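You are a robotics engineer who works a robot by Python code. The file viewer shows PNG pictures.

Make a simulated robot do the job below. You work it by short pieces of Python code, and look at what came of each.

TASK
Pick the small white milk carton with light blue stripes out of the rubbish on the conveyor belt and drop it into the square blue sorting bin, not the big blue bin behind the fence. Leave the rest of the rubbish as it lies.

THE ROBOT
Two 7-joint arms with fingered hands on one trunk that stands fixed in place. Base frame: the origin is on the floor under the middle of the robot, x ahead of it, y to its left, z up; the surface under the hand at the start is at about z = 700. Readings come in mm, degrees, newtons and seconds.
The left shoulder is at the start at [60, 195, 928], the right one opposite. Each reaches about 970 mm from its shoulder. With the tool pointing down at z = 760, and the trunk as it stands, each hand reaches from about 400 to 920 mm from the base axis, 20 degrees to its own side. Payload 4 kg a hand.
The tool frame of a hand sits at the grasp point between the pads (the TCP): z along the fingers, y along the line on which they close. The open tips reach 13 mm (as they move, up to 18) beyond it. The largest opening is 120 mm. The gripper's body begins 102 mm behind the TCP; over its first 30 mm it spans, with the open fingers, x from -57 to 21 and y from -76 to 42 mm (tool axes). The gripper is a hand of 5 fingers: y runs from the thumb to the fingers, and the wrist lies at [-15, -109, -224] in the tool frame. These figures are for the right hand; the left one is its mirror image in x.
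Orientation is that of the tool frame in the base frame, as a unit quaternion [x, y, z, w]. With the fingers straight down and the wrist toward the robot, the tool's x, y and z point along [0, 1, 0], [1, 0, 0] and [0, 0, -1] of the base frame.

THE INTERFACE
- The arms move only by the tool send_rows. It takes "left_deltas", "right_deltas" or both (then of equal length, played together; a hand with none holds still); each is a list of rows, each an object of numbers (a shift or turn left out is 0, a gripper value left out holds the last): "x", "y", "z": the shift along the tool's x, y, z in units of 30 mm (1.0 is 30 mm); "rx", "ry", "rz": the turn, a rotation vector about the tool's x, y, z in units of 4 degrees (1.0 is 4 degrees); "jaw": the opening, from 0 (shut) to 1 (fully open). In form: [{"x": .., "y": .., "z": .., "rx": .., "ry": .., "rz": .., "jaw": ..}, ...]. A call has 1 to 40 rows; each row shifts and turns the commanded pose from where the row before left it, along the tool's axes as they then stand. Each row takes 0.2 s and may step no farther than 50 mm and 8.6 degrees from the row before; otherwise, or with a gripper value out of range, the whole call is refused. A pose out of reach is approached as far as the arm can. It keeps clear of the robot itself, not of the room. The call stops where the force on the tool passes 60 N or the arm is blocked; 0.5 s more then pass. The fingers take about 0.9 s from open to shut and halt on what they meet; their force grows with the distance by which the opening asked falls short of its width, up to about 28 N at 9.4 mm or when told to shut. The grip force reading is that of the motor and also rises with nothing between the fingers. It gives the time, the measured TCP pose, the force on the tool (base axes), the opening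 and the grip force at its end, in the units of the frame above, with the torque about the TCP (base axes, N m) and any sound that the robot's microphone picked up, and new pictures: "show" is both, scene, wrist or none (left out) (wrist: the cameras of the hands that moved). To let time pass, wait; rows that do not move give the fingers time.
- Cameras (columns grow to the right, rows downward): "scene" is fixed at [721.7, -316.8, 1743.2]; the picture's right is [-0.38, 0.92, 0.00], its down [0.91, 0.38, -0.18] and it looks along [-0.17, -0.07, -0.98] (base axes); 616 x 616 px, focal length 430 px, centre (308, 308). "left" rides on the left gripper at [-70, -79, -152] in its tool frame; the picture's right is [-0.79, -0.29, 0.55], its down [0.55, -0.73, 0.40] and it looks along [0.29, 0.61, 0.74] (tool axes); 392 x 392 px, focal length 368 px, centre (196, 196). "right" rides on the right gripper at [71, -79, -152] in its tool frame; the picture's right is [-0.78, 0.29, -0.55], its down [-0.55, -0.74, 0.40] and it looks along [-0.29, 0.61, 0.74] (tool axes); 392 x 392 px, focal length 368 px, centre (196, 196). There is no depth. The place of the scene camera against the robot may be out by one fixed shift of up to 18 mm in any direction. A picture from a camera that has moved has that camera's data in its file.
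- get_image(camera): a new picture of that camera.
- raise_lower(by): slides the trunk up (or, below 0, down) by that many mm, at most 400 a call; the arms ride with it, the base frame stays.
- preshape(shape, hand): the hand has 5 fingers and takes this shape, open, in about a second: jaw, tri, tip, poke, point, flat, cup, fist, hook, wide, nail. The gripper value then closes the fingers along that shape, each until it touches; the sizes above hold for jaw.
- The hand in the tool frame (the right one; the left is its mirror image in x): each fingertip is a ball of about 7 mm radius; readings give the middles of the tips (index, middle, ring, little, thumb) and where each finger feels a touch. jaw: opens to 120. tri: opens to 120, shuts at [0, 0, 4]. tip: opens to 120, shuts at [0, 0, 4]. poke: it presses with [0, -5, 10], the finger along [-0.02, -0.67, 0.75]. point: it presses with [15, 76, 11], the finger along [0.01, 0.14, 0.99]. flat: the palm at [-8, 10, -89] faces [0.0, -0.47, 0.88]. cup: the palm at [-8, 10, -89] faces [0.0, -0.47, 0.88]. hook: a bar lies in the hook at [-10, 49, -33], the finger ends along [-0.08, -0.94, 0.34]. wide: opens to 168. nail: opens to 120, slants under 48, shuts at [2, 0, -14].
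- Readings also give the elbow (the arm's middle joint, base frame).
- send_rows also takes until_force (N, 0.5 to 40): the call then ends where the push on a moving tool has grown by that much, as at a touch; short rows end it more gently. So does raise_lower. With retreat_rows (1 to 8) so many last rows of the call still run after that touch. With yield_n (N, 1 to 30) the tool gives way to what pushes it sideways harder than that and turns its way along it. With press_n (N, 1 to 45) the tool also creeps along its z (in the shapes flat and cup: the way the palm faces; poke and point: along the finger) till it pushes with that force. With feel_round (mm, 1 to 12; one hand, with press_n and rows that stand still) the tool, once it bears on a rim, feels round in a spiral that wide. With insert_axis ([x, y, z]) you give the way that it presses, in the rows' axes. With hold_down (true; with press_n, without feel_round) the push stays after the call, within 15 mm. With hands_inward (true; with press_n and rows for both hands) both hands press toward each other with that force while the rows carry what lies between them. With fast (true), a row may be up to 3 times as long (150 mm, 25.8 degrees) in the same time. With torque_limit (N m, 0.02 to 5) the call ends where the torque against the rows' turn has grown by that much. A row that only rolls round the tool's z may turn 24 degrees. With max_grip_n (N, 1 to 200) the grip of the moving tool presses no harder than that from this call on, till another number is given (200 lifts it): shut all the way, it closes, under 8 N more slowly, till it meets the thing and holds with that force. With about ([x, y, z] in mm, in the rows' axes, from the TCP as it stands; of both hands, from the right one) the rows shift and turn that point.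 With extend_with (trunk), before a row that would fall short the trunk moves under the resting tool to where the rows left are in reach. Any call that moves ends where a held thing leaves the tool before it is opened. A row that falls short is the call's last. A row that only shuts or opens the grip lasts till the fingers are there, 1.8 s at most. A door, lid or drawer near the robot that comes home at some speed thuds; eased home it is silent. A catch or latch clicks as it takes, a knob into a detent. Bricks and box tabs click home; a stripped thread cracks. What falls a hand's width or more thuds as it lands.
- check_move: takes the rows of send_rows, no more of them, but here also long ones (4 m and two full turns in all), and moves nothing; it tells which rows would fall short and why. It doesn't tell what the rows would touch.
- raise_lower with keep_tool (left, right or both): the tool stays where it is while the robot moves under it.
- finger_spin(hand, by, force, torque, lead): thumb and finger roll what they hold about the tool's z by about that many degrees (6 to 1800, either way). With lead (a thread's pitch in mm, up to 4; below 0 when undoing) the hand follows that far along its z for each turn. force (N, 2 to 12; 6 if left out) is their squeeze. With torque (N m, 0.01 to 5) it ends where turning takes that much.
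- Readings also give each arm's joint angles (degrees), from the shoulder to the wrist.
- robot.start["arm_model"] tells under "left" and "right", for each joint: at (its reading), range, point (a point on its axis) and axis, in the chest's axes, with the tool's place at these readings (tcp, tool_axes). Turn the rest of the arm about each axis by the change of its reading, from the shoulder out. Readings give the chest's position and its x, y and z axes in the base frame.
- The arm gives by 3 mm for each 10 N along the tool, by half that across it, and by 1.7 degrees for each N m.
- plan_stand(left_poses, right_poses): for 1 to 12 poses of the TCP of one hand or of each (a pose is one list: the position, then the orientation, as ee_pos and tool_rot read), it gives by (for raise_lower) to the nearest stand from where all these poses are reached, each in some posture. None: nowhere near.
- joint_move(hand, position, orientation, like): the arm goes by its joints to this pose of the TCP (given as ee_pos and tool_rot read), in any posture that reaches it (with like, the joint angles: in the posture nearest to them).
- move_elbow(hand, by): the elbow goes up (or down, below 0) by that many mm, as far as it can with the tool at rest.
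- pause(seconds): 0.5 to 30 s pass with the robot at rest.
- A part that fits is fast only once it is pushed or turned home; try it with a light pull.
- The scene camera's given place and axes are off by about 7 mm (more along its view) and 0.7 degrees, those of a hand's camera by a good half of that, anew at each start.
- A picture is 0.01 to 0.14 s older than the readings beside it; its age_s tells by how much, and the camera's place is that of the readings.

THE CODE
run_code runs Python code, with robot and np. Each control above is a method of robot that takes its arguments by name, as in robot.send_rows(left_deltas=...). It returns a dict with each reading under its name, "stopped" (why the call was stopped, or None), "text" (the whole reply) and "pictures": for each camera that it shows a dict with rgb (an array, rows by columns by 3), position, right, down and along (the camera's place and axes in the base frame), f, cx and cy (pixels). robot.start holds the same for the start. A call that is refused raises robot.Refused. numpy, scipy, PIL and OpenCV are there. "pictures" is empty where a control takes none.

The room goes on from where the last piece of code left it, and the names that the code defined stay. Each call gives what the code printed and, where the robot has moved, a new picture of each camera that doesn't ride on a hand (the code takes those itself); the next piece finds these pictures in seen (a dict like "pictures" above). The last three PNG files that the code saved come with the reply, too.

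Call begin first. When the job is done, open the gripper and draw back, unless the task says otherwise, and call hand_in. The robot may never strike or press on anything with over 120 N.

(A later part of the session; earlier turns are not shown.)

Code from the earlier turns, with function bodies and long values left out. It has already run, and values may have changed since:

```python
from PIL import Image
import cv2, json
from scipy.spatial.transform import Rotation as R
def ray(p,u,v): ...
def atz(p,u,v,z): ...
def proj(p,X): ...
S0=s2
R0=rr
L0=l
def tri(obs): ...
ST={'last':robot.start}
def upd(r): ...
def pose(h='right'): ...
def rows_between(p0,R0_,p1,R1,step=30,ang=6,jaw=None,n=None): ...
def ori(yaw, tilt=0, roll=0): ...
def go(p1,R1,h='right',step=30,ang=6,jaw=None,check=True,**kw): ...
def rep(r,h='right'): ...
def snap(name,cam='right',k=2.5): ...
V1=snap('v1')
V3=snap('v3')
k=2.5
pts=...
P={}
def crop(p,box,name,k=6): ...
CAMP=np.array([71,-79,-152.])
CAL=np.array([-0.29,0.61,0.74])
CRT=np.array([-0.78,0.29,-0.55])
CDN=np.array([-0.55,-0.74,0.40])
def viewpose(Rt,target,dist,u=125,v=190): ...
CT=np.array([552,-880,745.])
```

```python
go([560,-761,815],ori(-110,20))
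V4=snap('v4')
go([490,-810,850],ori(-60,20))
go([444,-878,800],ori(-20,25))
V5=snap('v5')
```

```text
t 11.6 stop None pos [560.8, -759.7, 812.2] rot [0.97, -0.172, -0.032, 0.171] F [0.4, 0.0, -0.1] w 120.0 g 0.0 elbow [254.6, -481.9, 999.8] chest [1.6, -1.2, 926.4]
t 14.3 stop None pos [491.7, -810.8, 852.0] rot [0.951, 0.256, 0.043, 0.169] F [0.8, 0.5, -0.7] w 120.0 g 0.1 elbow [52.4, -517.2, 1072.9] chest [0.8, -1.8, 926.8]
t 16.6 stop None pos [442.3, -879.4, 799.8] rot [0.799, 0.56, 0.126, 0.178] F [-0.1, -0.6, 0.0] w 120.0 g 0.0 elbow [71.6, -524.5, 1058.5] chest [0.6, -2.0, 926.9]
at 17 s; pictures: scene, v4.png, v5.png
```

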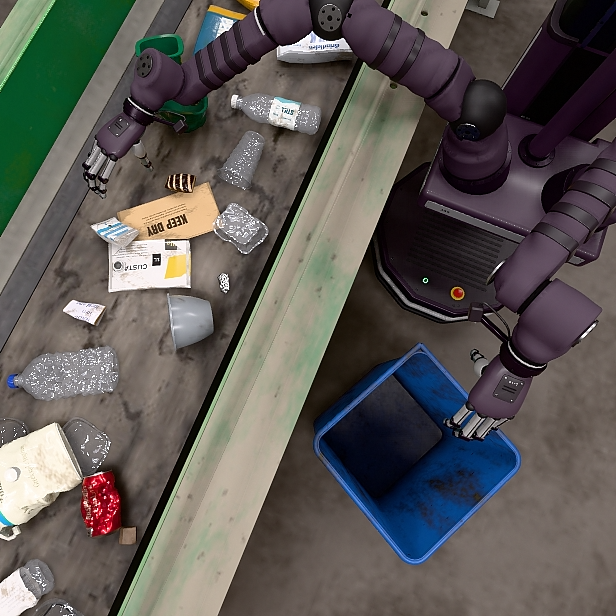

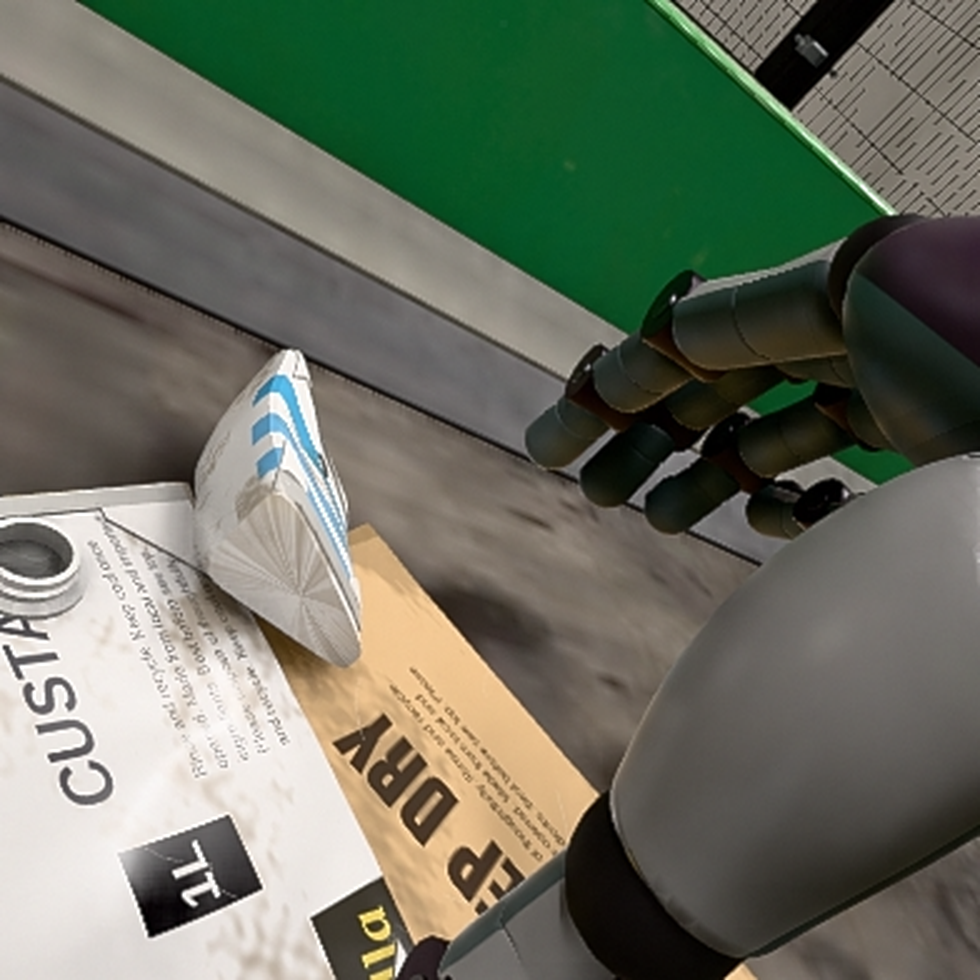

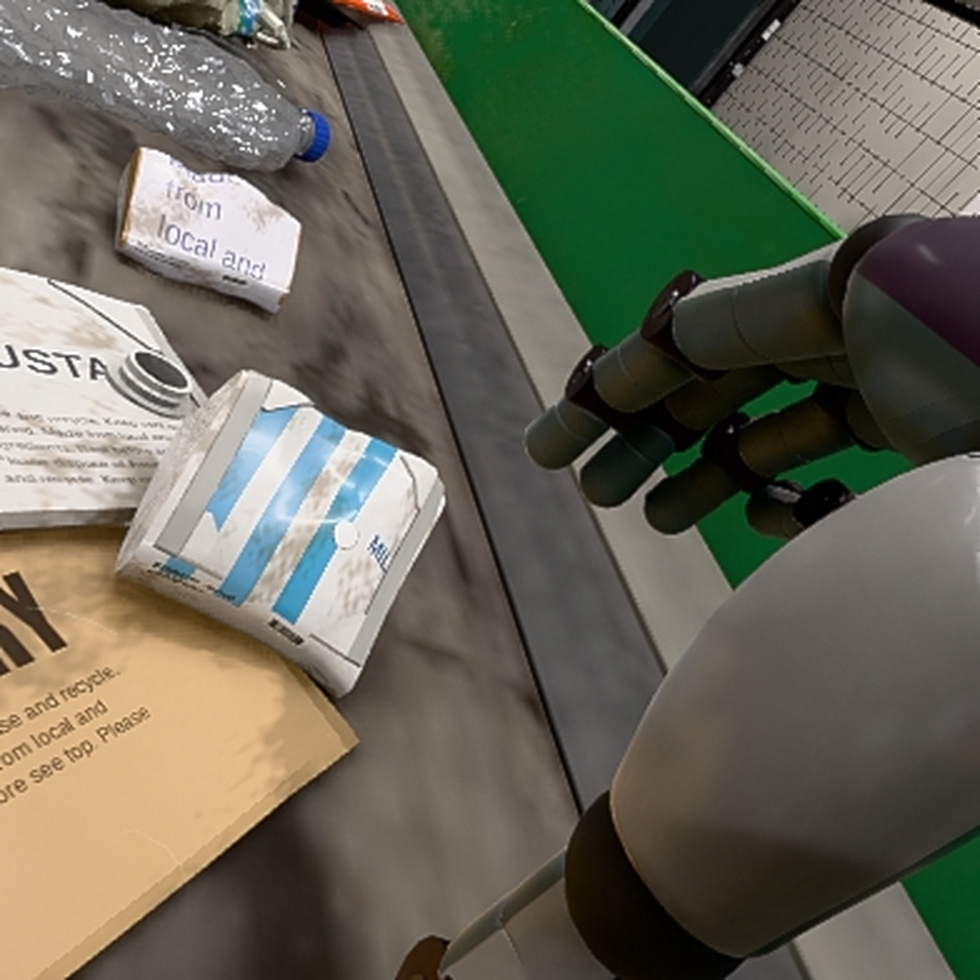

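```python
from scipy.optimize import least_squares
views={'1':V1,'3':V3,'4':V4,'5':V5}
obs={'hole':{'1':(343,486),'3':(415,424),'4':(323,464),'5':(346,535)},
'cardcorner':{'1':(344,626),'3':(476,515),'4':(368,523),'5':(358,742)},
'cap':{'1':(232,320),'3':(132,360),'4':(35,549),'5':(158,371)},
'fold':{'3':(222,368),'4':(103,513)},
'A':{'1':(180,512),'3':(328,586),'4':(348,662),'5':(119,568)},
'B':{'1':(272,372),'3':(300,392),'4':(255,488),'5':(245,373)},
'C':{'1':(429,449),'3':(440,319),'4':(291,352),'5':(440,484)},
'D':{'1':(342,585),'3':(452,489),'5':(343,692)},
'E':{'3':(238,428),'4':(207,570)},
'fan':{'3':(302,497),'4':(297,585)},
'custaFar':{'1':(240,229),'5':(146,305)},
'1Lcorner':{'3':(116,600),'4':(230,815),'1':(52,389)},
}
def adj(p,x):
    M=np.c_[p['right'],p['down'],p['along']]
    M2=M@R.from_rotvec(np.radians(x[3:6])).as_matrix()
    q=dict(p);q['position']=p['position']+M@x[:3];q['right'],q['down'],q['along']=M2.T;return q
names=list(obs)
X0=np.array([tri([(views[v],u[0]/k-.5,u[1]/k-.5) for v,u in obs[n].items()])[0] for n in names])
def res(z):
    x=z[:6];X=z[6:].reshape(-1,3);out=[]
    vv={v:adj(p,x) for v,p in views.items()}
    for n,Xi in zip(names,X):
        w=1 if n in('hole','cardcorner','cap','fold','fan','custaFar','1Lcorner') else .4
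        for v,u in obs[n].items(): out+=list(w*(proj(vv[v],Xi)-np.array(u)/k))
    return np.r_[out,x[:3]/3,x[3:]/.4]
so=least_squares(res,np.r_[np.zeros(6),X0.ravel()])
XC=so.x[:6];print(XC.round(2),np.sqrt(np.mean(so.fun**2)))
P={n:X for n,X in zip(names,so.x[6:].reshape(-1,3))}
for n in names: print(n,P[n].round(1),[np.round(proj(adj(views[v],XC),P[n])-np.array(u)/k,1).tolist() for v,u in obs[n].items()])
# lines along the belt (x direction): solve y,z from planes
def line_yz(items):
    A=[];b=[]
    for p,u1,u2 in items:
        p=adj(p,XC);o,d1=ray(p,u1[0]/k,u1[1]/k);_,d2=ray(p,u2[0]/k,u2[1]/k);n=np.cross(d1,d2);n/=np.linalg.norm(n)
        A.append(n[1:]);b.append(n@o-n[0]*550)
    return np.linalg.lstsq(np.array(A),np.array(b),rcond=None)[0].round()
print('skirt foot',line_yz([(V1,(515,0),(523,860)),(V3,(203,0),(560,392)),(V4,(0,221),(520,455)),(V5,(335,80),(580,810))]))
print('skirt top',line_yz([(V1,(591,0),(640,715)),(V3,(358,0),(640,315)),(V4,(0,73),(560,378)),(V5,(375,45),(665,670))]))
print('green foot',line_yz([(V1,(662,0),(692,260)),(V3,(495,0),(733,272)),(V4,(78,0),(620,335)),(V5,(410,30),(588,340))]))
print('green top',line_yz([(V1,(900,0),(955,210)),(V4,(645,0),(885,213)),(V5,(580,0),(835,228))]))
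# fingertip check
pc=dict(position=CAMP,right=CRT,down=CDN,along=CAL,f=368,cx=196,cy=196)
for t in ST['last']['right_fingertips']: print(t,(proj(pc,t)*k).round(),(proj(adj(pc,XC),t)*k).round())
```

```text
[-6.12  1.74  0.49 -0.35 -0.05  0.26] 0.6684972777299615
hole [ 545.4 -896.2  742.1] [[0.3, 0.7], [0.2, -0.5], [-0.0, 0.3], [-0.4, -0.4]]
cardcorner [ 499.4 -918.8  703.8] [[0.5, 0.2], [0.1, 0.1], [-0.1, 0.3], [-0.1, -0.3]]
cap [ 625.8 -844.   720.8] [[0.0, 0.0], [1.0, -0.3], [-0.4, 0.6], [-0.1, -0.4]]
fold [ 607.5 -870.5  715.1] [[-0.2, 0.4], [-0.0, -0.4]]
A [ 526.6 -835.7  718.8] [[-1.1, 0.3], [-0.6, -0.4], [0.3, -0.7], [0.2, 0.2]]
B [ 579.8 -854.   759.3] [[0.5, -1.1], [-1.8, -1.0], [1.7, 0.3], [0.2, 1.5]]
C [ 566.3 -926.1  759.6] [[-0.6, -0.6], [0.8, -0.2], [-0.2, -0.2], [-0.3, 0.5]]
D [ 515.3 -914.4  707.2] [[0.1, 1.4], [-1.3, 0.7], [0.9, -0.9]]
E [ 584.  -842.   735.9] [[-0.9, 1.8], [-0.1, -1.7]]
fan [ 554.4 -844.2  735.3] [[0.6, -1.2], [0.1, 1.2]]
custaFar [ 692.1 -844.4  706.6] [[0.4, 0.2], [-0.3, -0.2]]
1Lcorner [ 568.1 -780.2  717.1] [[-0.0, 3.4], [-1.1, -2.2], [0.1, -1.2]]
skirt foot [-1014.   703.]
skirt top [-1063.   733.]
green foot [-1110.   758.]
green top [-1136.   902.]
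[5.8, 67.3, 5.4] [517. 451.] [543. 438.]
[-10.7, 67.3, 4.7] [570. 487.] [596. 474.]
[-28.5, 67.7, 0.2] [635. 518.] [661. 505.]
[-43.6, 69.7, -17.8] [732. 517.] [759. 503.]
[0.3, -67.2, 1.9] [ 321. 1086.] [ 364. 1069.]
at 17 s; pictures: none, as the robot has not moved
```

```python
tips=[([5.8,67.3,5.4],(554,440)),([-10.7,67.3,4.7],(607,479)),([-28.5,67.7,0.2],(672,507))]
def res2(z):
    out=[]
    for t,u in tips: out+=list(.5*(proj(adj(pc,z[:6]),t)-np.array(u)/k))
    return np.r_[res(z),out]
so2=least_squares(res2,so.x);XC2=so2.x[:6];print(XC2.round(2),np.sqrt(np.mean(so2.fun**2)))
P2={n:X for n,X in zip(names,so2.x[6:].reshape(-1,3))}
for n in names: print(n,P[n].round(1),P2[n].round(1))
def line_yz2(items):
    A=[];b=[]
    for p,u1,u2 in items:
        o,d1=ray(p,*u1);_,d2=ray(p,*u2);n=np.cross(d1,d2);n/=np.linalg.norm(n)
        A.append(n[1:]);b.append(n@o-n[0]*350)
    return np.linalg.lstsq(np.array(A),np.array(b),rcond=None)[0].round()
print('near rail inner top',line_yz2([(S0,(391,0),(109,616)),(adj(R0,XC),(0,89),(99,0))]))
print('bin corner',tri([(S0,521,462),(L0,182,182)]),tri([(S0,414,564),(L0,182,182)]))
print('bin corner2',tri([(S0,414,564),(L0,385,128)]))
go([470,-860,850],ori(-45,15))
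r=upd(robot.preshape(shape='tri',hand='right'));print(r['right_fingertips'],r['right_grip_width'])
for j in (0.85,0.64):
    r=upd(robot.send_rows(right_deltas=[dict(jaw=j)]));print(j,r['right_fingertips'],r['right_grip_width'])
T=snap('t')
```

```text
[-8.22  1.73  3.76 -0.26  0.16  0.12] 0.7004466746810164
hole [ 545.4 -896.2  742.1] [ 546.  -895.9  742.3]
cardcorner [ 499.4 -918.8  703.8] [ 500.3 -918.3  704.6]
cap [ 625.8 -844.   720.8] [ 625.3 -844.2  721.1]
fold [ 607.5 -870.5  715.1] [ 607.3 -870.1  716. ]
A [ 526.6 -835.7  718.8] [ 527.3 -836.1  719.2]
B [ 579.8 -854.   759.3] [ 580.1 -854.1  759.1]
C [ 566.3 -926.1  759.6] [ 566.8 -925.5  759.6]
D [ 515.3 -914.4  707.2] [ 516.2 -914.   707.7]
E [ 584.  -842.   735.9] [ 584.2 -842.1  736.4]
fan [ 554.4 -844.2  735.3] [ 555.  -844.4  735.8]
custaFar [ 692.1 -844.4  706.6] [ 691.4 -844.8  706.7]
1Lcorner [ 568.1 -780.2  717.1] [ 568.2 -781.3  717.4]
near rail inner top [-474.  928.]
bin corner (array([695.6,   7.9, 958. ]), [array([-36.3, -17.5]), array([-90.5,  24.2])]) (array([1022.8,   99.1,  572.9]), [array([2. , 0.8]), array([ 2.2, -1.2])])
bin corner2 (array([ 816.6, -107. ,  885.5]), [array([-22.7, -87.2]), array([-159.3,  -60.8])])
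NOT MOVED right hand would fall short: row 5 (row 5: joint 3, 5 at its end (1 is at the shoulder); short by 12.0 mm and 5.0 degrees; another posture of the arm reaches the last pose; with extend_with the robot looks for a place from which the rows are in reach)
right fingertips at the last pose, as now bent (base frame): [[522.0, -901.0, 862.0], [510.0, -913.0, 862.0], [497.0, -925.0, 867.0], [484.0, -933.0, 885.0], [425.0, -814.0, 830.0]]
[[8.7, 66.9, 4.5], [-8.9, 67.4, 5.5], [-23.2, -10.5, -61.4], [-37.4, -11.6, -66.9], [-0.8, -66.7, 0.5]] 119.9
0.85 [[8.4, 58.0, 5.1], [-8.9, 57.8, 4.0], [-24.2, -10.3, -65.1], [-37.3, -10.8, -74.8], [0.0, -58.7, 3.7]] 103.1
0.64 [[9.0, 45.9, 5.5], [-9.2, 45.9, 5.0], [-24.2, -10.3, -65.1], [-37.3, -10.8, -74.8], [-0.1, -46.5, 4.0]] 79.2
at 20 s; pictures: scene, t.png
```

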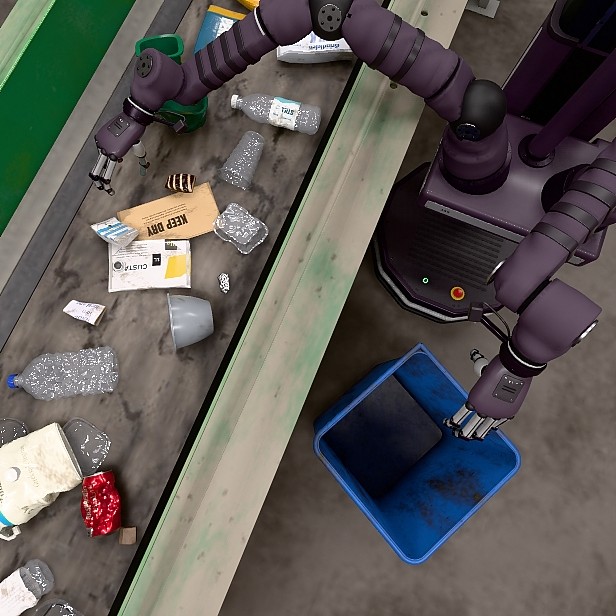

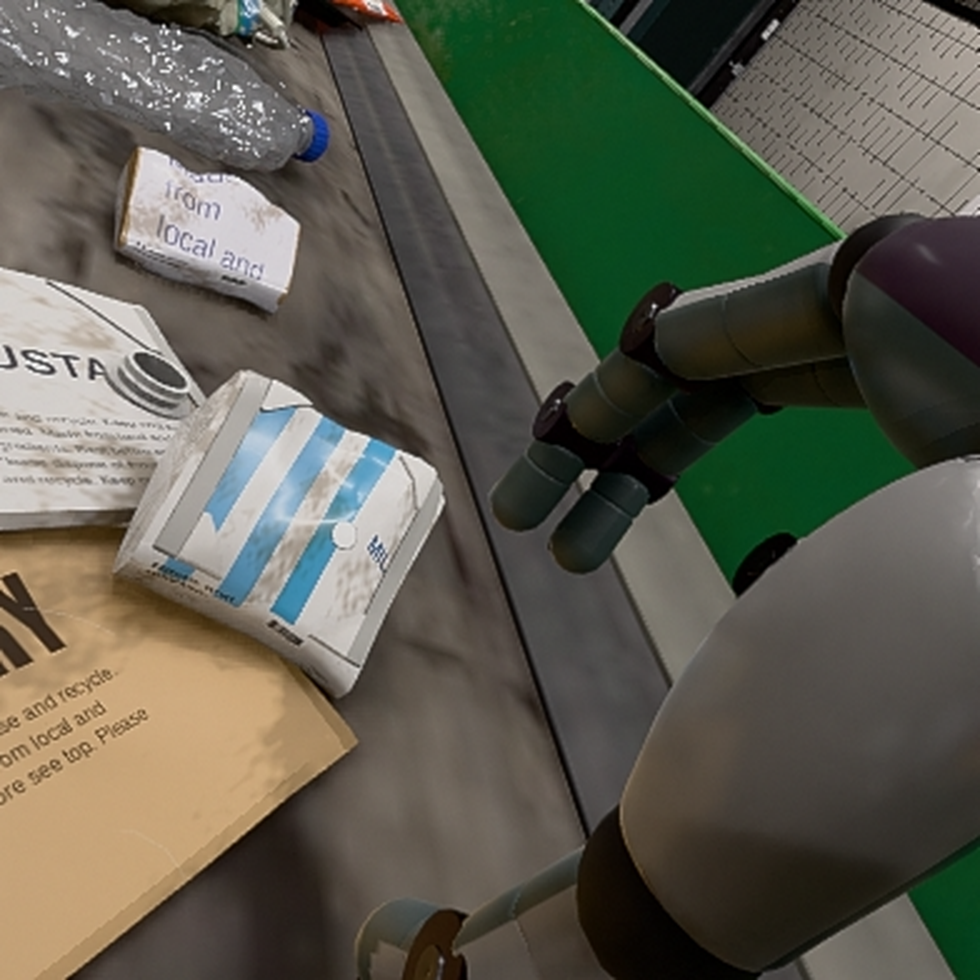

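```python
print('outer edge',line_yz2([(S0,(468,0),(217,616)),(L0,(335,0),(392,42))]))
for nm,(a,b) in {'black left':((383,0),(107,612)),'green left':((391,0),(116,616)),'outer':((468,0),(217,616))}.items():
    for z in (700,800,850,900): print(nm,z,atz(S0,*a,z).round(),atz(S0,*b,z).round())
crop(S0,(280,60,440,220),'cs',6)
crop(R0,(0,0,220,280),'c1',4)
crop(L0,(200,0,392,192),'c3',4)
print(ST['last']['right_joint angles'],ST['last']['right_elbow'])
```

```text
outer edge [-311.  663.]
black left 700 [-357. -532.  700.] [1337. -538.  700.]
black left 800 [-254. -512.  800.] [1278. -516.  800.]
black left 850 [-202. -501.  850.] [1248. -506.  850.]
black left 900 [-150. -491.  900.] [1219. -495.  900.]
green left 700 [-366. -511.  700.] [1336. -516.  700.]
green left 800 [-262. -493.  800.] [1277. -497.  800.]
green left 850 [-209. -483.  850.] [1248. -487.  850.]
green left 900 [-157. -474.  900.] [1218. -478.  900.]
outer 700 [-449. -309.  700.] [1252. -312.  700.]
outer 800 [-337. -310.  800.] [1201. -313.  800.]
outer 850 [-281. -310.  850.] [1176. -313.  850.]
outer 900 [-225. -311.  900.] [1150. -313.  900.]
[-88.5, -42.7, -147.6, 67.4, -126.2, -31.7, 74.4] [73.5, -520.5, 1057.7]
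at 20 s; pictures: cs.png, c1.png, c3.png
```

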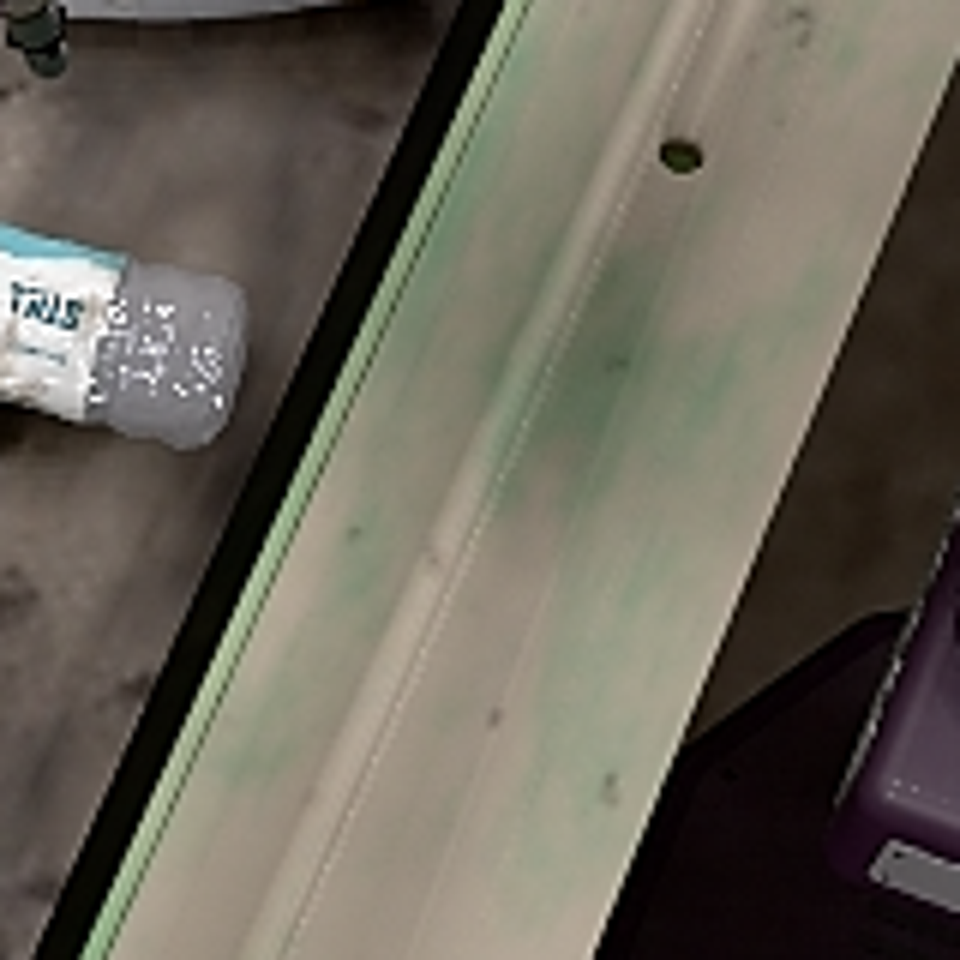

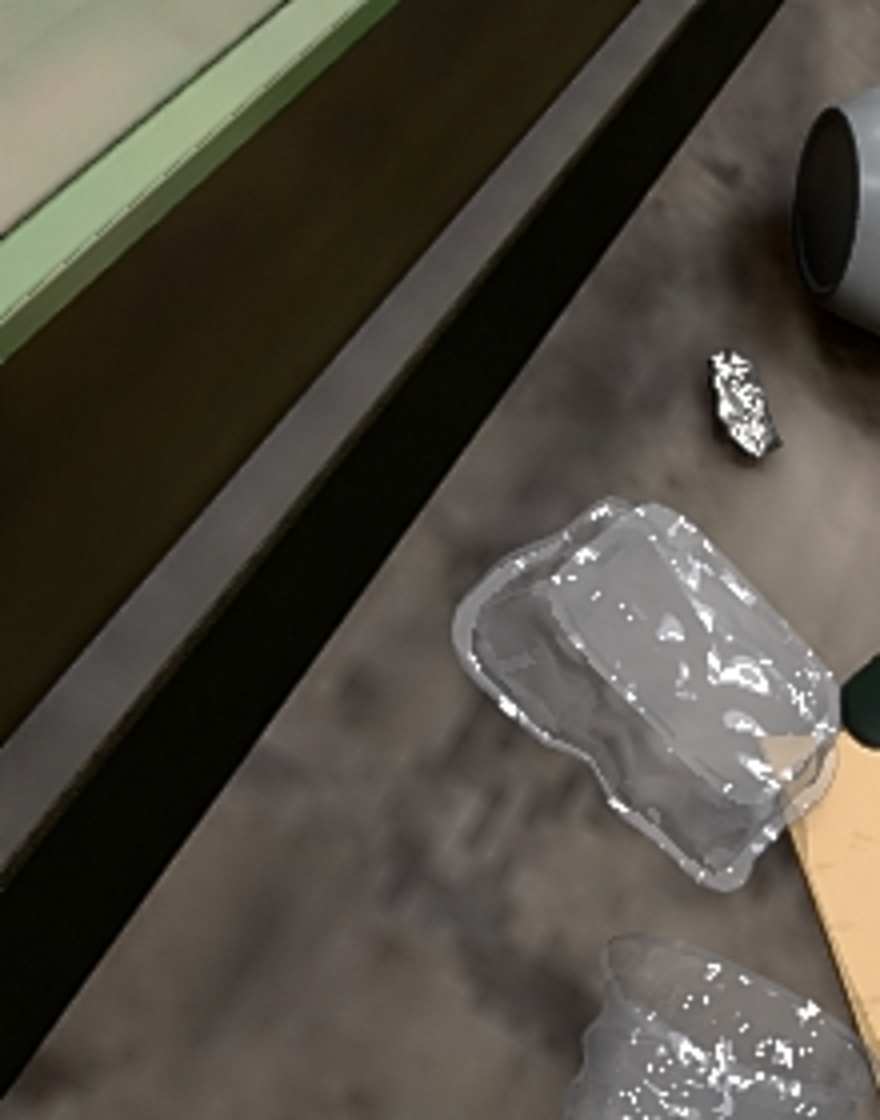

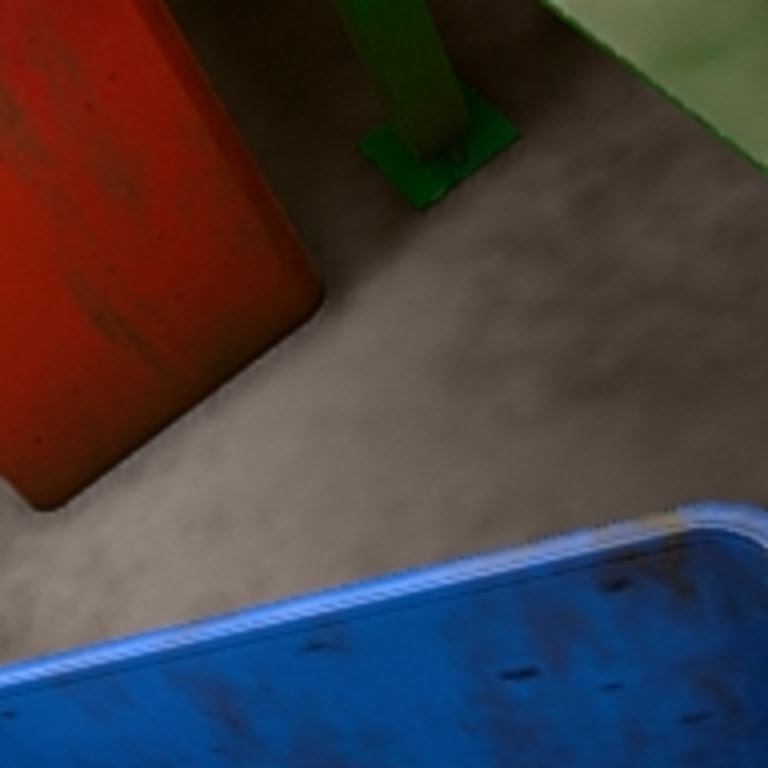

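```python
AM=robot.start['arm_model']
def fk(q,h='right',chest=(1,-2,928.)):
    m=AM[h];Rm=np.eye(3);t=np.zeros(3);pts=[]
    for i in range(7):
        pt=np.array(m['point'][i]);ax=np.array(m['axis'][i]);ax=ax/np.linalg.norm(ax)
        pts.append(Rm@pt+t)
        Ri=R.from_rotvec(ax*np.radians(q[i]-m['at'][i])).as_matrix()
        t=Rm@(pt-Ri@pt)+t;Rm=Rm@Ri
    return Rm@np.array(m['tcp'])+t+chest,R.from_matrix(Rm@np.array(m['tool_axes']).T),np.array(pts)+chest
q=ST['last']['right_joint angles'];a,b,c=fk(q);print(a,b.as_quat(),c.round(),pose()[0],pose()[1].as_quat())
rng=np.random.default_rng(0)
def clear(pts):
    # height of the arm's centre line over the wall top (y=-470,z=925)
    ch=[pts[1],pts[3],pts[5],pts[6]];best=1e9
    for a,b in zip(ch[:-1],ch[1:]):
        for s in np.linspace(0,1,30):
            p=a+(b-a)*s;best=min(best,np.hypot(p[1]+470,max(p[2]-925,0)))
    return best
def iks(p,Rt,n=30,chest=(1,-2,928.),h='right'):
    lo,hi=np.array(AM[h]['range']).T;out=[]
    for i in range(n):
        f=lambda q:(lambda a:np.r_[a[0]-p,np.degrees((a[1].inv()*Rt).as_rotvec())*3])(fk(q,h,chest))
        s=least_squares(f,rng.uniform(lo+5,hi-5),bounds=(lo+3,hi-3),max_nfev=60)
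        if s.cost<1:
            pts=fk(s.x,h,chest)[2];out.append((round(clear(pts)),s.x.round().tolist(),pts[3].round().tolist(),round(min((s.x-lo).min(),(hi-s.x).min()))))
    return sorted(out,reverse=True)
G=np.array([549,-883,732.]);RG=ori(-100,0,35)
for o in iks(G,RG,40): print(o)
c=robot.check_move(right_deltas=rows_between(*pose(),G-RG.apply([0,0,90]),RG));print(c['text'])
```

```text
[ 441.0564411  -878.35552265  804.45152135] [0.79904189 0.56002829 0.12495448 0.17968515] [[  60. -138.  772.]
 [  60. -195.  929.]
 [  58. -289.  977.]
 [  73. -523. 1062.]
 [ 119. -629. 1030.]
 [ 254. -826.  960.]
 [ 312. -847.  928.]] [ 442.5 -879.4  799.8] [0.79917544 0.56012296 0.12602767 0.17803908]
(114, [47.0, 48.0, -26.0, 62.0, -138.0, -7.0, -164.0], [243.0, -472.0, 1052.0], 8)
(114, [47.0, 48.0, -26.0, 62.0, -139.0, -7.0, -162.0], [243.0, -473.0, 1052.0], 10)
(114, [47.0, 48.0, -26.0, 62.0, -139.0, -7.0, -162.0], [242.0, -473.0, 1052.0], 10)
(114, [46.0, 48.0, -27.0, 63.0, -132.0, -6.0, -169.0], [247.0, -470.0, 1053.0], 3)
(114, [46.0, 48.0, -27.0, 63.0, -134.0, -7.0, -166.0], [245.0, -471.0, 1053.0], 6)
(113, [48.0, 48.0, -24.0, 60.0, -148.0, -8.0, -155.0], [238.0, -477.0, 1051.0], 16)
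(109, [51.0, 48.0, -21.0, 58.0, -161.0, -10.0, -144.0], [230.0, -482.0, 1048.0], 3)
(102, [40.0, 50.0, -23.0, 62.0, -39.0, 7.0, 99.0], [275.0, -451.0, 1047.0], 60)
(101, [63.0, 47.0, 13.0, 67.0, -98.0, 17.0, 134.0], [198.0, -500.0, 1044.0], 38)
(101, [40.0, 51.0, -23.0, 61.0, -36.0, 8.0, 97.0], [277.0, -450.0, 1046.0], 59)
(94, [59.0, 49.0, -3.0, 49.0, 161.0, -16.0, -117.0], [207.0, -500.0, 1034.0], 3)
(87, [62.0, 50.0, 5.0, 46.0, 148.0, -19.0, -111.0], [199.0, -506.0, 1028.0], 16)
(87, [36.0, 55.0, -33.0, 53.0, -0.0, 12.0, 68.0], [296.0, -439.0, 1030.0], 51)
(76, [33.0, 57.0, -41.0, 49.0, 19.0, 16.0, 56.0], [307.0, -433.0, 1019.0], 47)
(75, [-106.0, -52.0, -143.0, 66.0, -107.0, 28.0, 128.0], [164.0, -522.0, 1017.0], 4)
(65, [31.0, 61.0, -51.0, 46.0, 36.0, 20.0, 47.0], [317.0, -427.0, 1006.0], 44)
(64, [-103.0, -54.0, -136.0, 66.0, -111.0, 31.0, 125.0], [154.0, -529.0, 1004.0], 11)
(58, [73.0, 56.0, 40.0, 41.0, 109.0, -30.0, -98.0], [171.0, -525.0, 995.0], 39)
(48, [30.0, 66.0, -66.0, 43.0, 56.0, 26.0, 40.0], [328.0, -420.0, 986.0], 41)
(37, [78.0, 61.0, 62.0, 41.0, 89.0, -37.0, -96.0], [157.0, -534.0, 970.0], 39)
(34, [29.0, 70.0, -77.0, 42.0, 70.0, 30.0, 37.0], [335.0, -415.0, 970.0], 40)
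(20, [81.0, 66.0, 76.0, 41.0, 77.0, -42.0, -97.0], [150.0, -537.0, 949.0], 39)
(19, [81.0, 66.0, 76.0, 41.0, 76.0, -42.0, -97.0], [149.0, -538.0, 948.0], 39)
(19, [29.0, 74.0, -90.0, 41.0, 83.0, 34.0, 35.0], [340.0, -411.0, 952.0], 39)
(11, [-99.0, -68.0, -97.0, 41.0, 70.0, -44.0, -98.0], [147.0, -538.0, 938.0], 16)
(10, [81.0, 69.0, 84.0, 42.0, 70.0, -45.0, -98.0], [147.0, -539.0, 937.0], 40)
(5, [77.0, 90.0, 137.0, 48.0, 25.0, -61.0, -114.0], [163.0, -522.0, 837.0], 10)
(2, [82.0, 72.0, 91.0, 42.0, 63.0, -47.0, -99.0], [145.0, -539.0, 923.0], 40)
every row is in reach
right fingertips at the last pose, as now bent (base frame): [[501.0, -920.0, 806.0], [486.0, -918.0, 796.0], [444.0, -853.0, 844.0], [429.0, -850.0, 844.0], [509.0, -827.0, 802.0]]
at 20 s; pictures: scene
```

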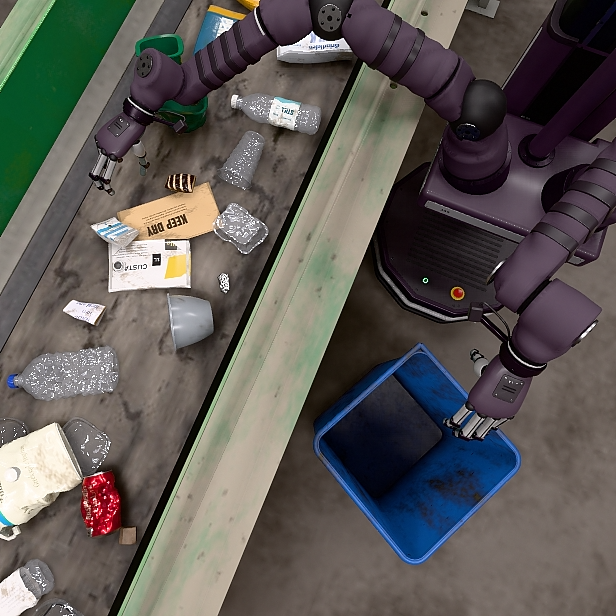

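```python
r=upd(robot.raise_lower(by=150));rep(r);rep(r,'left')
go([480,330,1080],ori(30),h='left')
ch=np.array(ST['last']['chest position'])
for dz in (50,100):
    print(dz)
    for o in iks(G,RG,24,chest=(1,-2,928.+dz))[:8]: print(o)
q0=np.array(ST['last']['right_joint angles']);print(q0)
for tgt,Rt in [([430,-750,1030],ori(-85,0,25)),([350,-620,1080],ori(-70,0,20))]:
    print(tgt)
    for o in [o for o in iks(np.array(tgt,float),Rt,24,chest=ch) if o[1][1]>0 and o[3]>25 and o[0]>200][:6]:
        q1=np.array(o[1]);path=np.array([fk(q0+(q1-q0)*s,chest=ch)[0] for s in np.linspace(0,1,9)])
        print(o,path.min(0).round(),path.max(0).round())
```

```text
t 22.1 stop None pos [442.5, -879.2, 948.1] rot [0.799, 0.56, 0.126, 0.178] F [0.9, 0.8, -0.5] w 78.5 g 0.0 elbow [67.3, -523.2, 1208.9] chest [1.3, -3.1, 1078.1]
t 22.1 stop None pos [614.4, -47.0, 1093.4] rot [0.707, 0.707, 0.0, -0.001] F [-1.1, 0.2, -0.3] w 119.6 g 0.1 elbow [155.1, 35.8, 1380.5] chest [1.3, -3.1, 1078.1]
t 26.3 stop None pos [479.3, 333.3, 1081.2] rot [0.5, 0.866, -0.002, 0.002] F [0.0, -0.2, 0.4] w 119.6 g 0.1 elbow [75.0, 129.4, 1428.2] chest [1.4, -1.9, 1076.7]
50
(133, [56.0, 51.0, -4.0, 65.0, -110.0, 8.0, 156.0], [225.0, -495.0, 1072.0], 16)
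(130, [53.0, 53.0, -18.0, 56.0, -161.0, -6.0, -145.0], [232.0, -492.0, 1068.0], 3)
(117, [60.0, 54.0, -4.0, 47.0, 160.0, -13.0, -116.0], [213.0, -506.0, 1054.0], 4)
(115, [61.0, 54.0, -1.0, 46.0, 154.0, -14.0, -112.0], [210.0, -508.0, 1052.0], 10)
(115, [39.0, 57.0, -34.0, 64.0, -63.0, -3.0, 131.0], [291.0, -450.0, 1065.0], 41)
(110, [39.0, 57.0, -28.0, 58.0, -26.0, 5.0, 92.0], [293.0, -450.0, 1059.0], 56)
(100, [37.0, 60.0, -33.0, 51.0, 2.0, 9.0, 68.0], [303.0, -444.0, 1047.0], 49)
(89, [35.0, 63.0, -43.0, 46.0, 25.0, 14.0, 53.0], [313.0, -437.0, 1034.0], 44)
100
(147, [55.0, 58.0, -13.0, 57.0, -139.0, 1.0, -169.0], [234.0, -499.0, 1085.0], 3)
(147, [55.0, 58.0, -13.0, 57.0, -142.0, 1.0, -166.0], [234.0, -499.0, 1085.0], 6)
(146, [55.0, 58.0, -15.0, 54.0, -153.0, -2.0, -154.0], [234.0, -499.0, 1083.0], 11)
(145, [56.0, 58.0, -15.0, 53.0, -161.0, -3.0, -146.0], [233.0, -500.0, 1081.0], 3)
(114, [-105.0, -64.0, -142.0, 60.0, -123.0, 26.0, 136.0], [167.0, -533.0, 1042.0], 5)
(112, [39.0, 65.0, -32.0, 49.0, -3.0, 6.0, 75.0], [306.0, -449.0, 1061.0], 47)
(105, [38.0, 67.0, -37.0, 45.0, 13.0, 9.0, 63.0], [310.0, -446.0, 1054.0], 43)
(104, [35.0, 68.0, -52.0, 60.0, -60.0, -13.0, 146.0], [320.0, -434.0, 1056.0], 26)
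[ -87.9  -43.4 -146.3   67.  -127.9  -31.4   75.3]
[430, -750, 1030]
(314, [50.0, 9.0, -1.0, 103.0, -53.0, 13.0, 83.0], [118.0, -378.0, 1375.0], 44) [ 299. -931.  951.] [ 442. -746. 1367.]
(314, [38.0, 9.0, -14.0, 102.0, -45.0, 13.0, 77.0], [129.0, -372.0, 1376.0], 45) [ 305. -934.  951.] [ 442. -748. 1347.]
(314, [16.0, 13.0, -38.0, 98.0, -21.0, 13.0, 57.0], [156.0, -359.0, 1377.0], 49) [ 316. -941.  951.] [ 442. -746. 1327.]
(314, [13.0, 14.0, -42.0, 97.0, -15.0, 14.0, 52.0], [163.0, -356.0, 1376.0], 50) [ 314. -944.  951.] [ 442. -746. 1325.]
(314, [1.0, 22.0, -62.0, 89.0, 22.0, 20.0, 22.0], [208.0, -338.0, 1366.0], 58) [ 283. -966.  951.] [ 442. -749. 1334.]
(314, [0.0, 23.0, -63.0, 89.0, 24.0, 20.0, 21.0], [211.0, -337.0, 1365.0], 58) [ 286. -966.  951.] [ 442. -745. 1336.]
[350, -620, 1080]
(314, [-31.0, 43.0, -121.0, 105.0, 73.0, 53.0, -31.0], [269.0, -205.0, 1363.0], 26) [ 164. -981.  951.] [ 442. -621. 1214.]
at 26 s; pictures: scene
```

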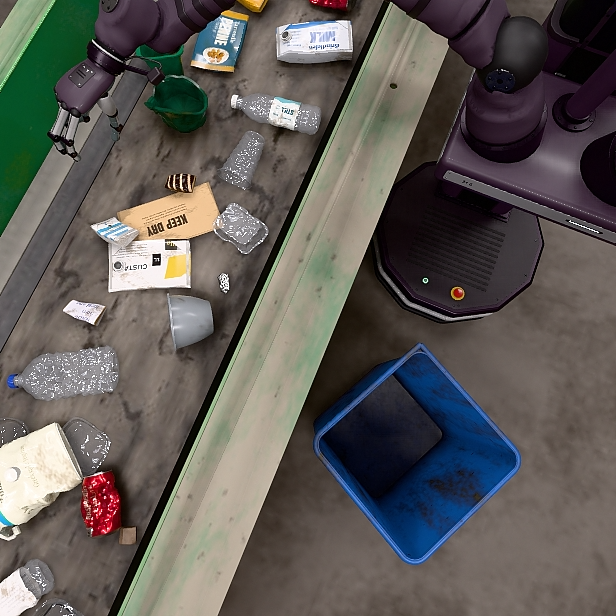

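```python
r=go([400,-790,990],ori(-35,10,0))
r=go([380,-690,1020],ori(-70,0,20))
q0=np.array(ST['last']['right_joint angles']);print(q0)
ch=np.array(ST['last']['chest position'])
```

```text
t 28.6 stop None pos [401.9, -789.4, 989.6] rot [0.883, 0.461, 0.04, 0.079] F [-1.3, 0.2, -0.4] w 78.5 g 0.0 elbow [66.3, -446.9, 1325.7] chest [1.3, -1.6, 1076.5]
t 30.7 stop None pos [380.5, -689.4, 1020.4] rot [0.97, 0.17, 0.173, -0.034] F [-0.5, -0.3, -0.1] w 78.5 g 0.0 elbow [75.4, -350.3, 1392.8] chest [1.0, -1.3, 1077.3]
[ -73.4   -0.5 -140.6  113.2 -138.1  -13.5  147.5]
at 31 s; pictures: scene
```

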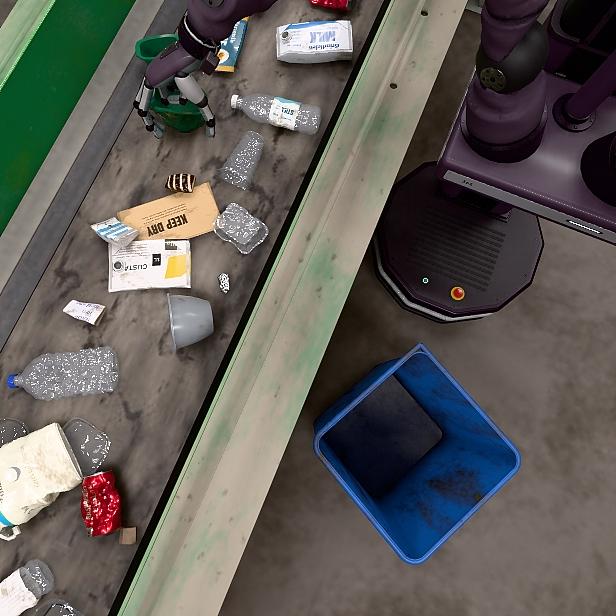

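```python
q1=np.array([38.0, 9.0, -14.0, 102.0, -45.0, 13.0, 77.0])
path=np.array([fk(q0+(q1-q0)*s,chest=ch)[0] for s in np.linspace(0,1,9)]);print(path.round())
if path[:,2].min()>980 and path[:,1].min()>-900:
    r=upd(robot.joint_move(hand='right',position=[430,-750,1030],orientation=ori(-85,0,25).as_quat().tolist(),like=q1.tolist()));rep(r);print(r['right_joint angles'])
V6=snap('v6')
```

```text
[[ 380. -688. 1022.]
 [ 396. -712. 1058.]
 [ 408. -731. 1085.]
 [ 416. -745. 1102.]
 [ 422. -756. 1107.]
 [ 426. -762. 1099.]
 [ 427. -763. 1082.]
 [ 428. -759. 1058.]
 [ 429. -748. 1032.]]
t 35.7 stop None pos [430.6, -749.0, 1029.7] rot [0.975, 0.044, 0.218, -0.009] F [0.6, -0.6, 0.2] w 78.5 g 0.2 elbow [131.3, -369.0, 1379.5] chest [1.1, -0.5, 1080.7]
[26.7, 10.4, -41.2, 101.0, -143.8, -11.6, 173.6]
at 36 s; pictures: scene, v6.png
```

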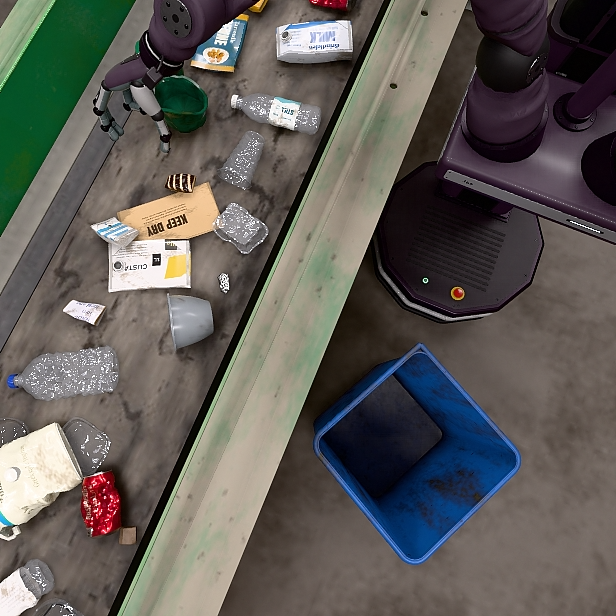

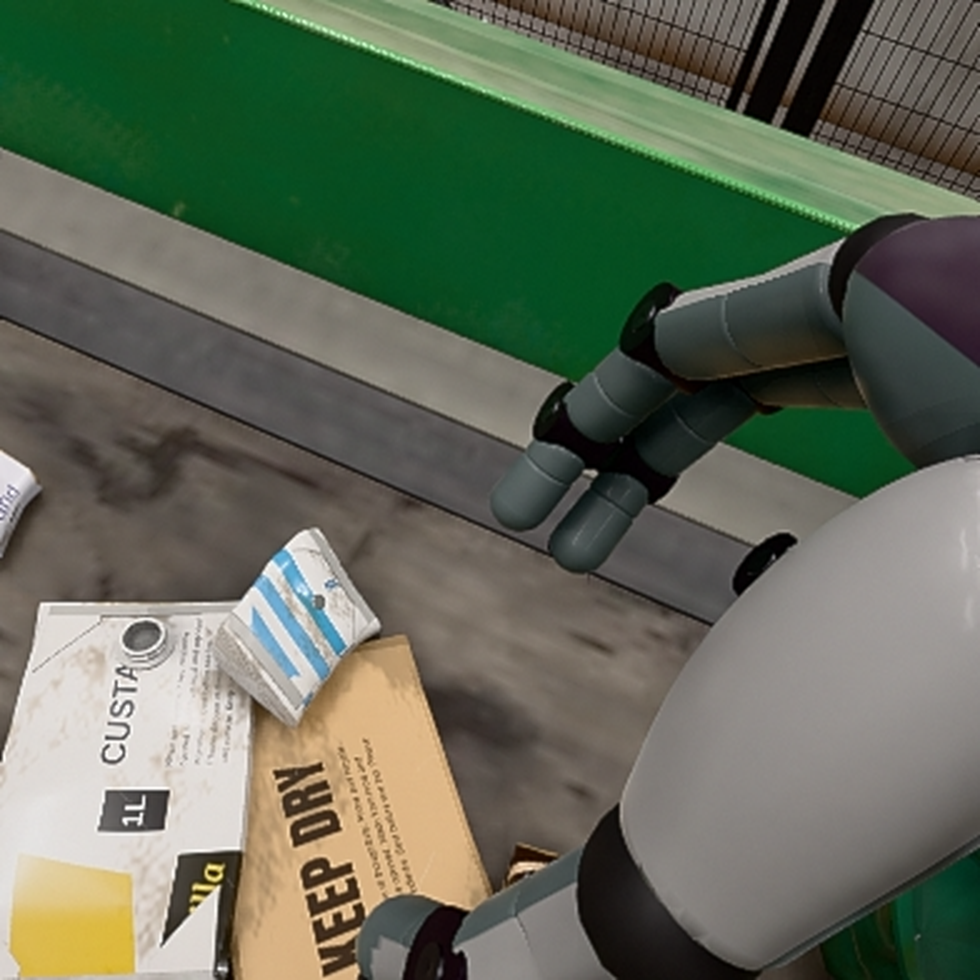

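```python
print(r['text'][:300])
ch=np.array(ST['last']['chest position']);q0=np.array(ST['last']['right_joint angles'])
tgt=np.array([460,-800,960.]);Rt=ori(-100,0,35)
sols=[o for o in iks(tgt,Rt,40,chest=ch) if o[1][1]>0 and o[3]>35 and o[0]>200]
for o in sols: print(o)
c=robot.check_move(right_deltas=rows_between(*pose(),tgt,Rt));print(c['text'])
```

```text
clock: 35.7
left_ee_pos: [478.5, 332.1, 1083.5]
left_tool_rot: [0.5, 0.866, -0.002, 0.002]
left_force: [1.0, 0.3, 0.0]
left_moment: [0.0, -0.01, 0.01]
left_grip_width: 119.6
left_grasp_force: 0.1
left_shape: jaw
left_fingertips: [[-6.2, 66.8, 5.3], [11.3, 66.5, 5.3], [27.0, 67.8, 0.3], [42.9, 69.4, 
(288, [76.0, 24.0, 20.0, 81.0, 121.0, -15.0, -86.0], [117.0, -456.0, 1312.0], 43)
(288, [72.0, 24.0, 15.0, 81.0, 126.0, -13.0, -89.0], [123.0, -452.0, 1315.0], 38)
(288, [72.0, 24.0, 14.0, 81.0, 127.0, -13.0, -90.0], [124.0, -452.0, 1316.0], 37)
(287, [93.0, 31.0, 50.0, 79.0, 99.0, -27.0, -76.0], [78.0, -483.0, 1285.0], 36)
(283, [17.0, 32.0, -46.0, 89.0, 9.0, 2.0, 55.0], [249.0, -374.0, 1321.0], 58)
(283, [16.0, 31.0, -48.0, 95.0, -24.0, -4.0, 88.0], [250.0, -370.0, 1323.0], 52)
(283, [14.0, 32.0, -51.0, 97.0, -34.0, -6.0, 99.0], [255.0, -367.0, 1322.0], 50)
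(282, [16.0, 33.0, -50.0, 85.0, 31.0, 7.0, 35.0], [258.0, -371.0, 1316.0], 62)
(282, [15.0, 35.0, -53.0, 83.0, 39.0, 9.0, 27.0], [264.0, -369.0, 1313.0], 64)
(281, [14.0, 36.0, -56.0, 82.0, 47.0, 11.0, 22.0], [270.0, -366.0, 1309.0], 65)
(281, [14.0, 36.0, -56.0, 82.0, 46.0, 11.0, 22.0], [269.0, -366.0, 1310.0], 65)
(279, [12.0, 39.0, -62.0, 81.0, 57.0, 14.0, 15.0], [281.0, -360.0, 1302.0], 66)
(273, [9.0, 45.0, -74.0, 79.0, 74.0, 22.0, 6.0], [310.0, -347.0, 1281.0], 68)
(268, [8.0, 51.0, -81.0, 79.0, 82.0, 28.0, 4.0], [328.0, -339.0, 1262.0], 66)
every row is in reach
right fingertips at the last pose, as now bent (base frame): [[461.0, -848.0, 961.0], [446.0, -845.0, 951.0], [405.0, -781.0, 1000.0], [389.0, -777.0, 1000.0], [469.0, -756.0, 957.0]]
at 36 s; pictures: scene
```

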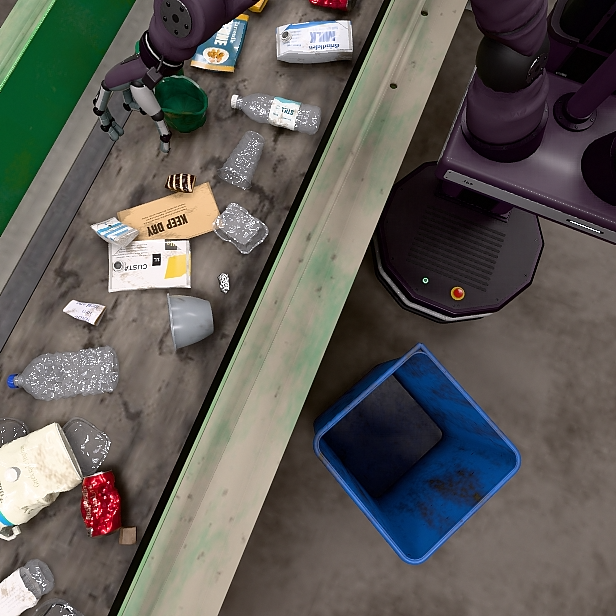

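```python
q1=np.array([16.0, 31.0, -48.0, 95.0, -24.0, -4.0, 88.0])
path=np.array([fk(q0+(q1-q0)*s,chest=ch)[0] for s in np.linspace(0,1,9)]);print(path.round())
if path[:,2].min()>930 and path[:,1].min()>-900:
    r=upd(robot.joint_move(hand='right',position=tgt.tolist(),orientation=Rt.as_quat().tolist(),like=q1.tolist()));rep(r);print(r['right_joint angles'])
```

```text
[[ 430. -748. 1033.]
 [ 447. -759. 1036.]
 [ 459. -772. 1036.]
 [ 466. -784. 1033.]
 [ 469. -794. 1027.]
 [ 470. -802. 1017.]
 [ 468. -806. 1003.]
 [ 466. -806.  987.]
 [ 463. -802.  967.]]
t 39.3 stop None pos [459.7, -799.9, 959.8] rot [0.951, -0.083, 0.298, 0.026] F [-0.4, 0.0, 0.2] w 78.5 g 0.0 elbow [249.5, -369.2, 1326.4] chest [1.5, -0.6, 1080.7]
[15.1, 31.1, -48.9, 95.7, -23.6, -3.5, 87.2]
at 39 s; pictures: scene
```

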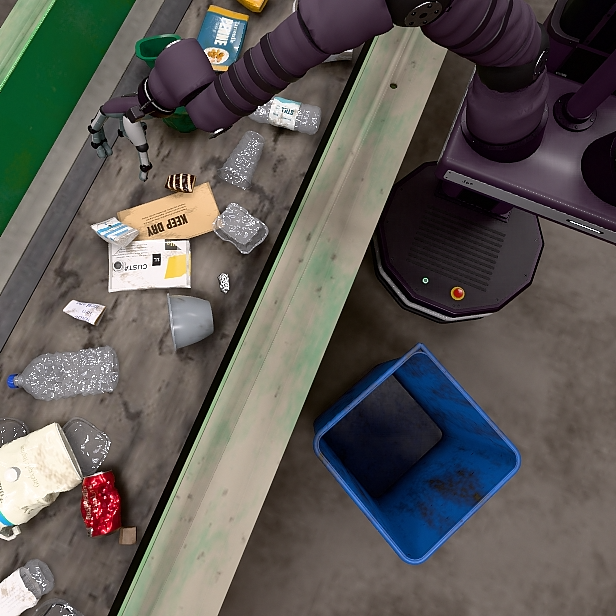

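```python
r=upd(robot.raise_lower(by=-80));rep(r)
RG=ori(-100,0,39)*R.from_rotvec([np.radians(4),0,0])
seam=(P2['C']+P2['D'])/2
G=(seam+P2['fan'])/2-RG.apply([0,0,1.5])
print(G)
for n in ['A','B','E','fan','C','D','hole']: print(n,RG.inv().apply(P2[n]-G).round(1))
for t in ([9,60,5],[-9,60,5],[0,-60,4],[0,-46,4]): print(t,(G+RG.apply(t)).round(1))
pre=G-RG.apply([0,0,70])
rows=rows_between(*pose(),pre,RG)+rows_between(pre,RG,G,RG,step=10)
c=robot.check_move(right_deltas=rows);print(c['text'])
if 'every row' in c['text']:
    r=go(pre,RG,jaw=0.9,step=20);print(r['right_joint angles'],r['right_fingertips'])
def overlay(name,extra=[]):
    p=robot.get_image(camera='right')['pictures']['right'];q=adj(p,XC2)
    im=cv2.resize(p['rgb'],None,fx=k,fy=k,interpolation=cv2.INTER_CUBIC)
    for n in ['A','B','E','fan','C','D','hole','cardcorner','cap']:
        u=(proj(q,P2[n])*k).astype(int);cv2.circle(im,tuple(int(a) for a in u),4,(255,0,0),-1)
    for X in extra:
        u=(proj(q,X)*k).astype(int);cv2.circle(im,tuple(int(a) for a in u),int(7*368*k/np.linalg.norm(X-q['position'])),(255,0,255),1)
    Image.fromarray(im).save(name+'.png');return p
V7=overlay('v7',[G+RG.apply(t) for t in ([9,46,5],[-9,46,5],[0,-46,4])])
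```

```text
t 41.0 stop None pos [460.8, -798.7, 879.6] rot [0.951, -0.083, 0.297, 0.026] F [-0.6, 0.1, -1.2] w 78.5 g 0.0 elbow [246.8, -371.2, 1246.1] chest [1.0, -2.6, 1002.0]
[ 547.27366142 -882.00306454  735.86068318]
A [-32.  -42.   -1.5]
B [ 35.9 -33.1   1.6]
E [ 23.2 -44.3  21.2]
fan [  0.7 -38.3   3.4]
C [35.7 39.2 -4.3]
D [-37.2  37.3   3.5]
hole [ 4.9 13.6 -5.2]
[9, 60, 5] [ 549.5 -942.8  734.4]
[-9, 60, 5] [ 535.7 -940.4  723.1]
[0, -60, 4] [ 557.6 -822.8  736. ]
[0, -46, 4] [ 555.8 -836.6  735.3]
every row is in reach
right fingertips at the last pose, as now bent (base frame): [[551.0, -930.0, 736.0], [538.0, -928.0, 725.0], [489.0, -868.0, 772.0], [473.0, -865.0, 771.0], [556.0, -838.0, 736.0]]
t 43.7 stop None pos [502.3, -880.4, 791.2] rot [0.938, -0.071, 0.339, -0.004] F [-0.8, 0.6, 0.2] w 107.7 g 0.1 elbow [234.2, -466.6, 1139.2] chest [1.0, -2.9, 1001.9]
[48.2, 44.6, -14.4, 70.7, -33.1, -1.2, 88.1] [[8.7, 60.9, 4.7], [-8.5, 60.7, 4.9], [-24.2, -10.3, -65.1], [-37.3, -10.8, -74.8], [-0.4, -61.6, 3.8]]
at 44 s; pictures: scene, v7.png
```

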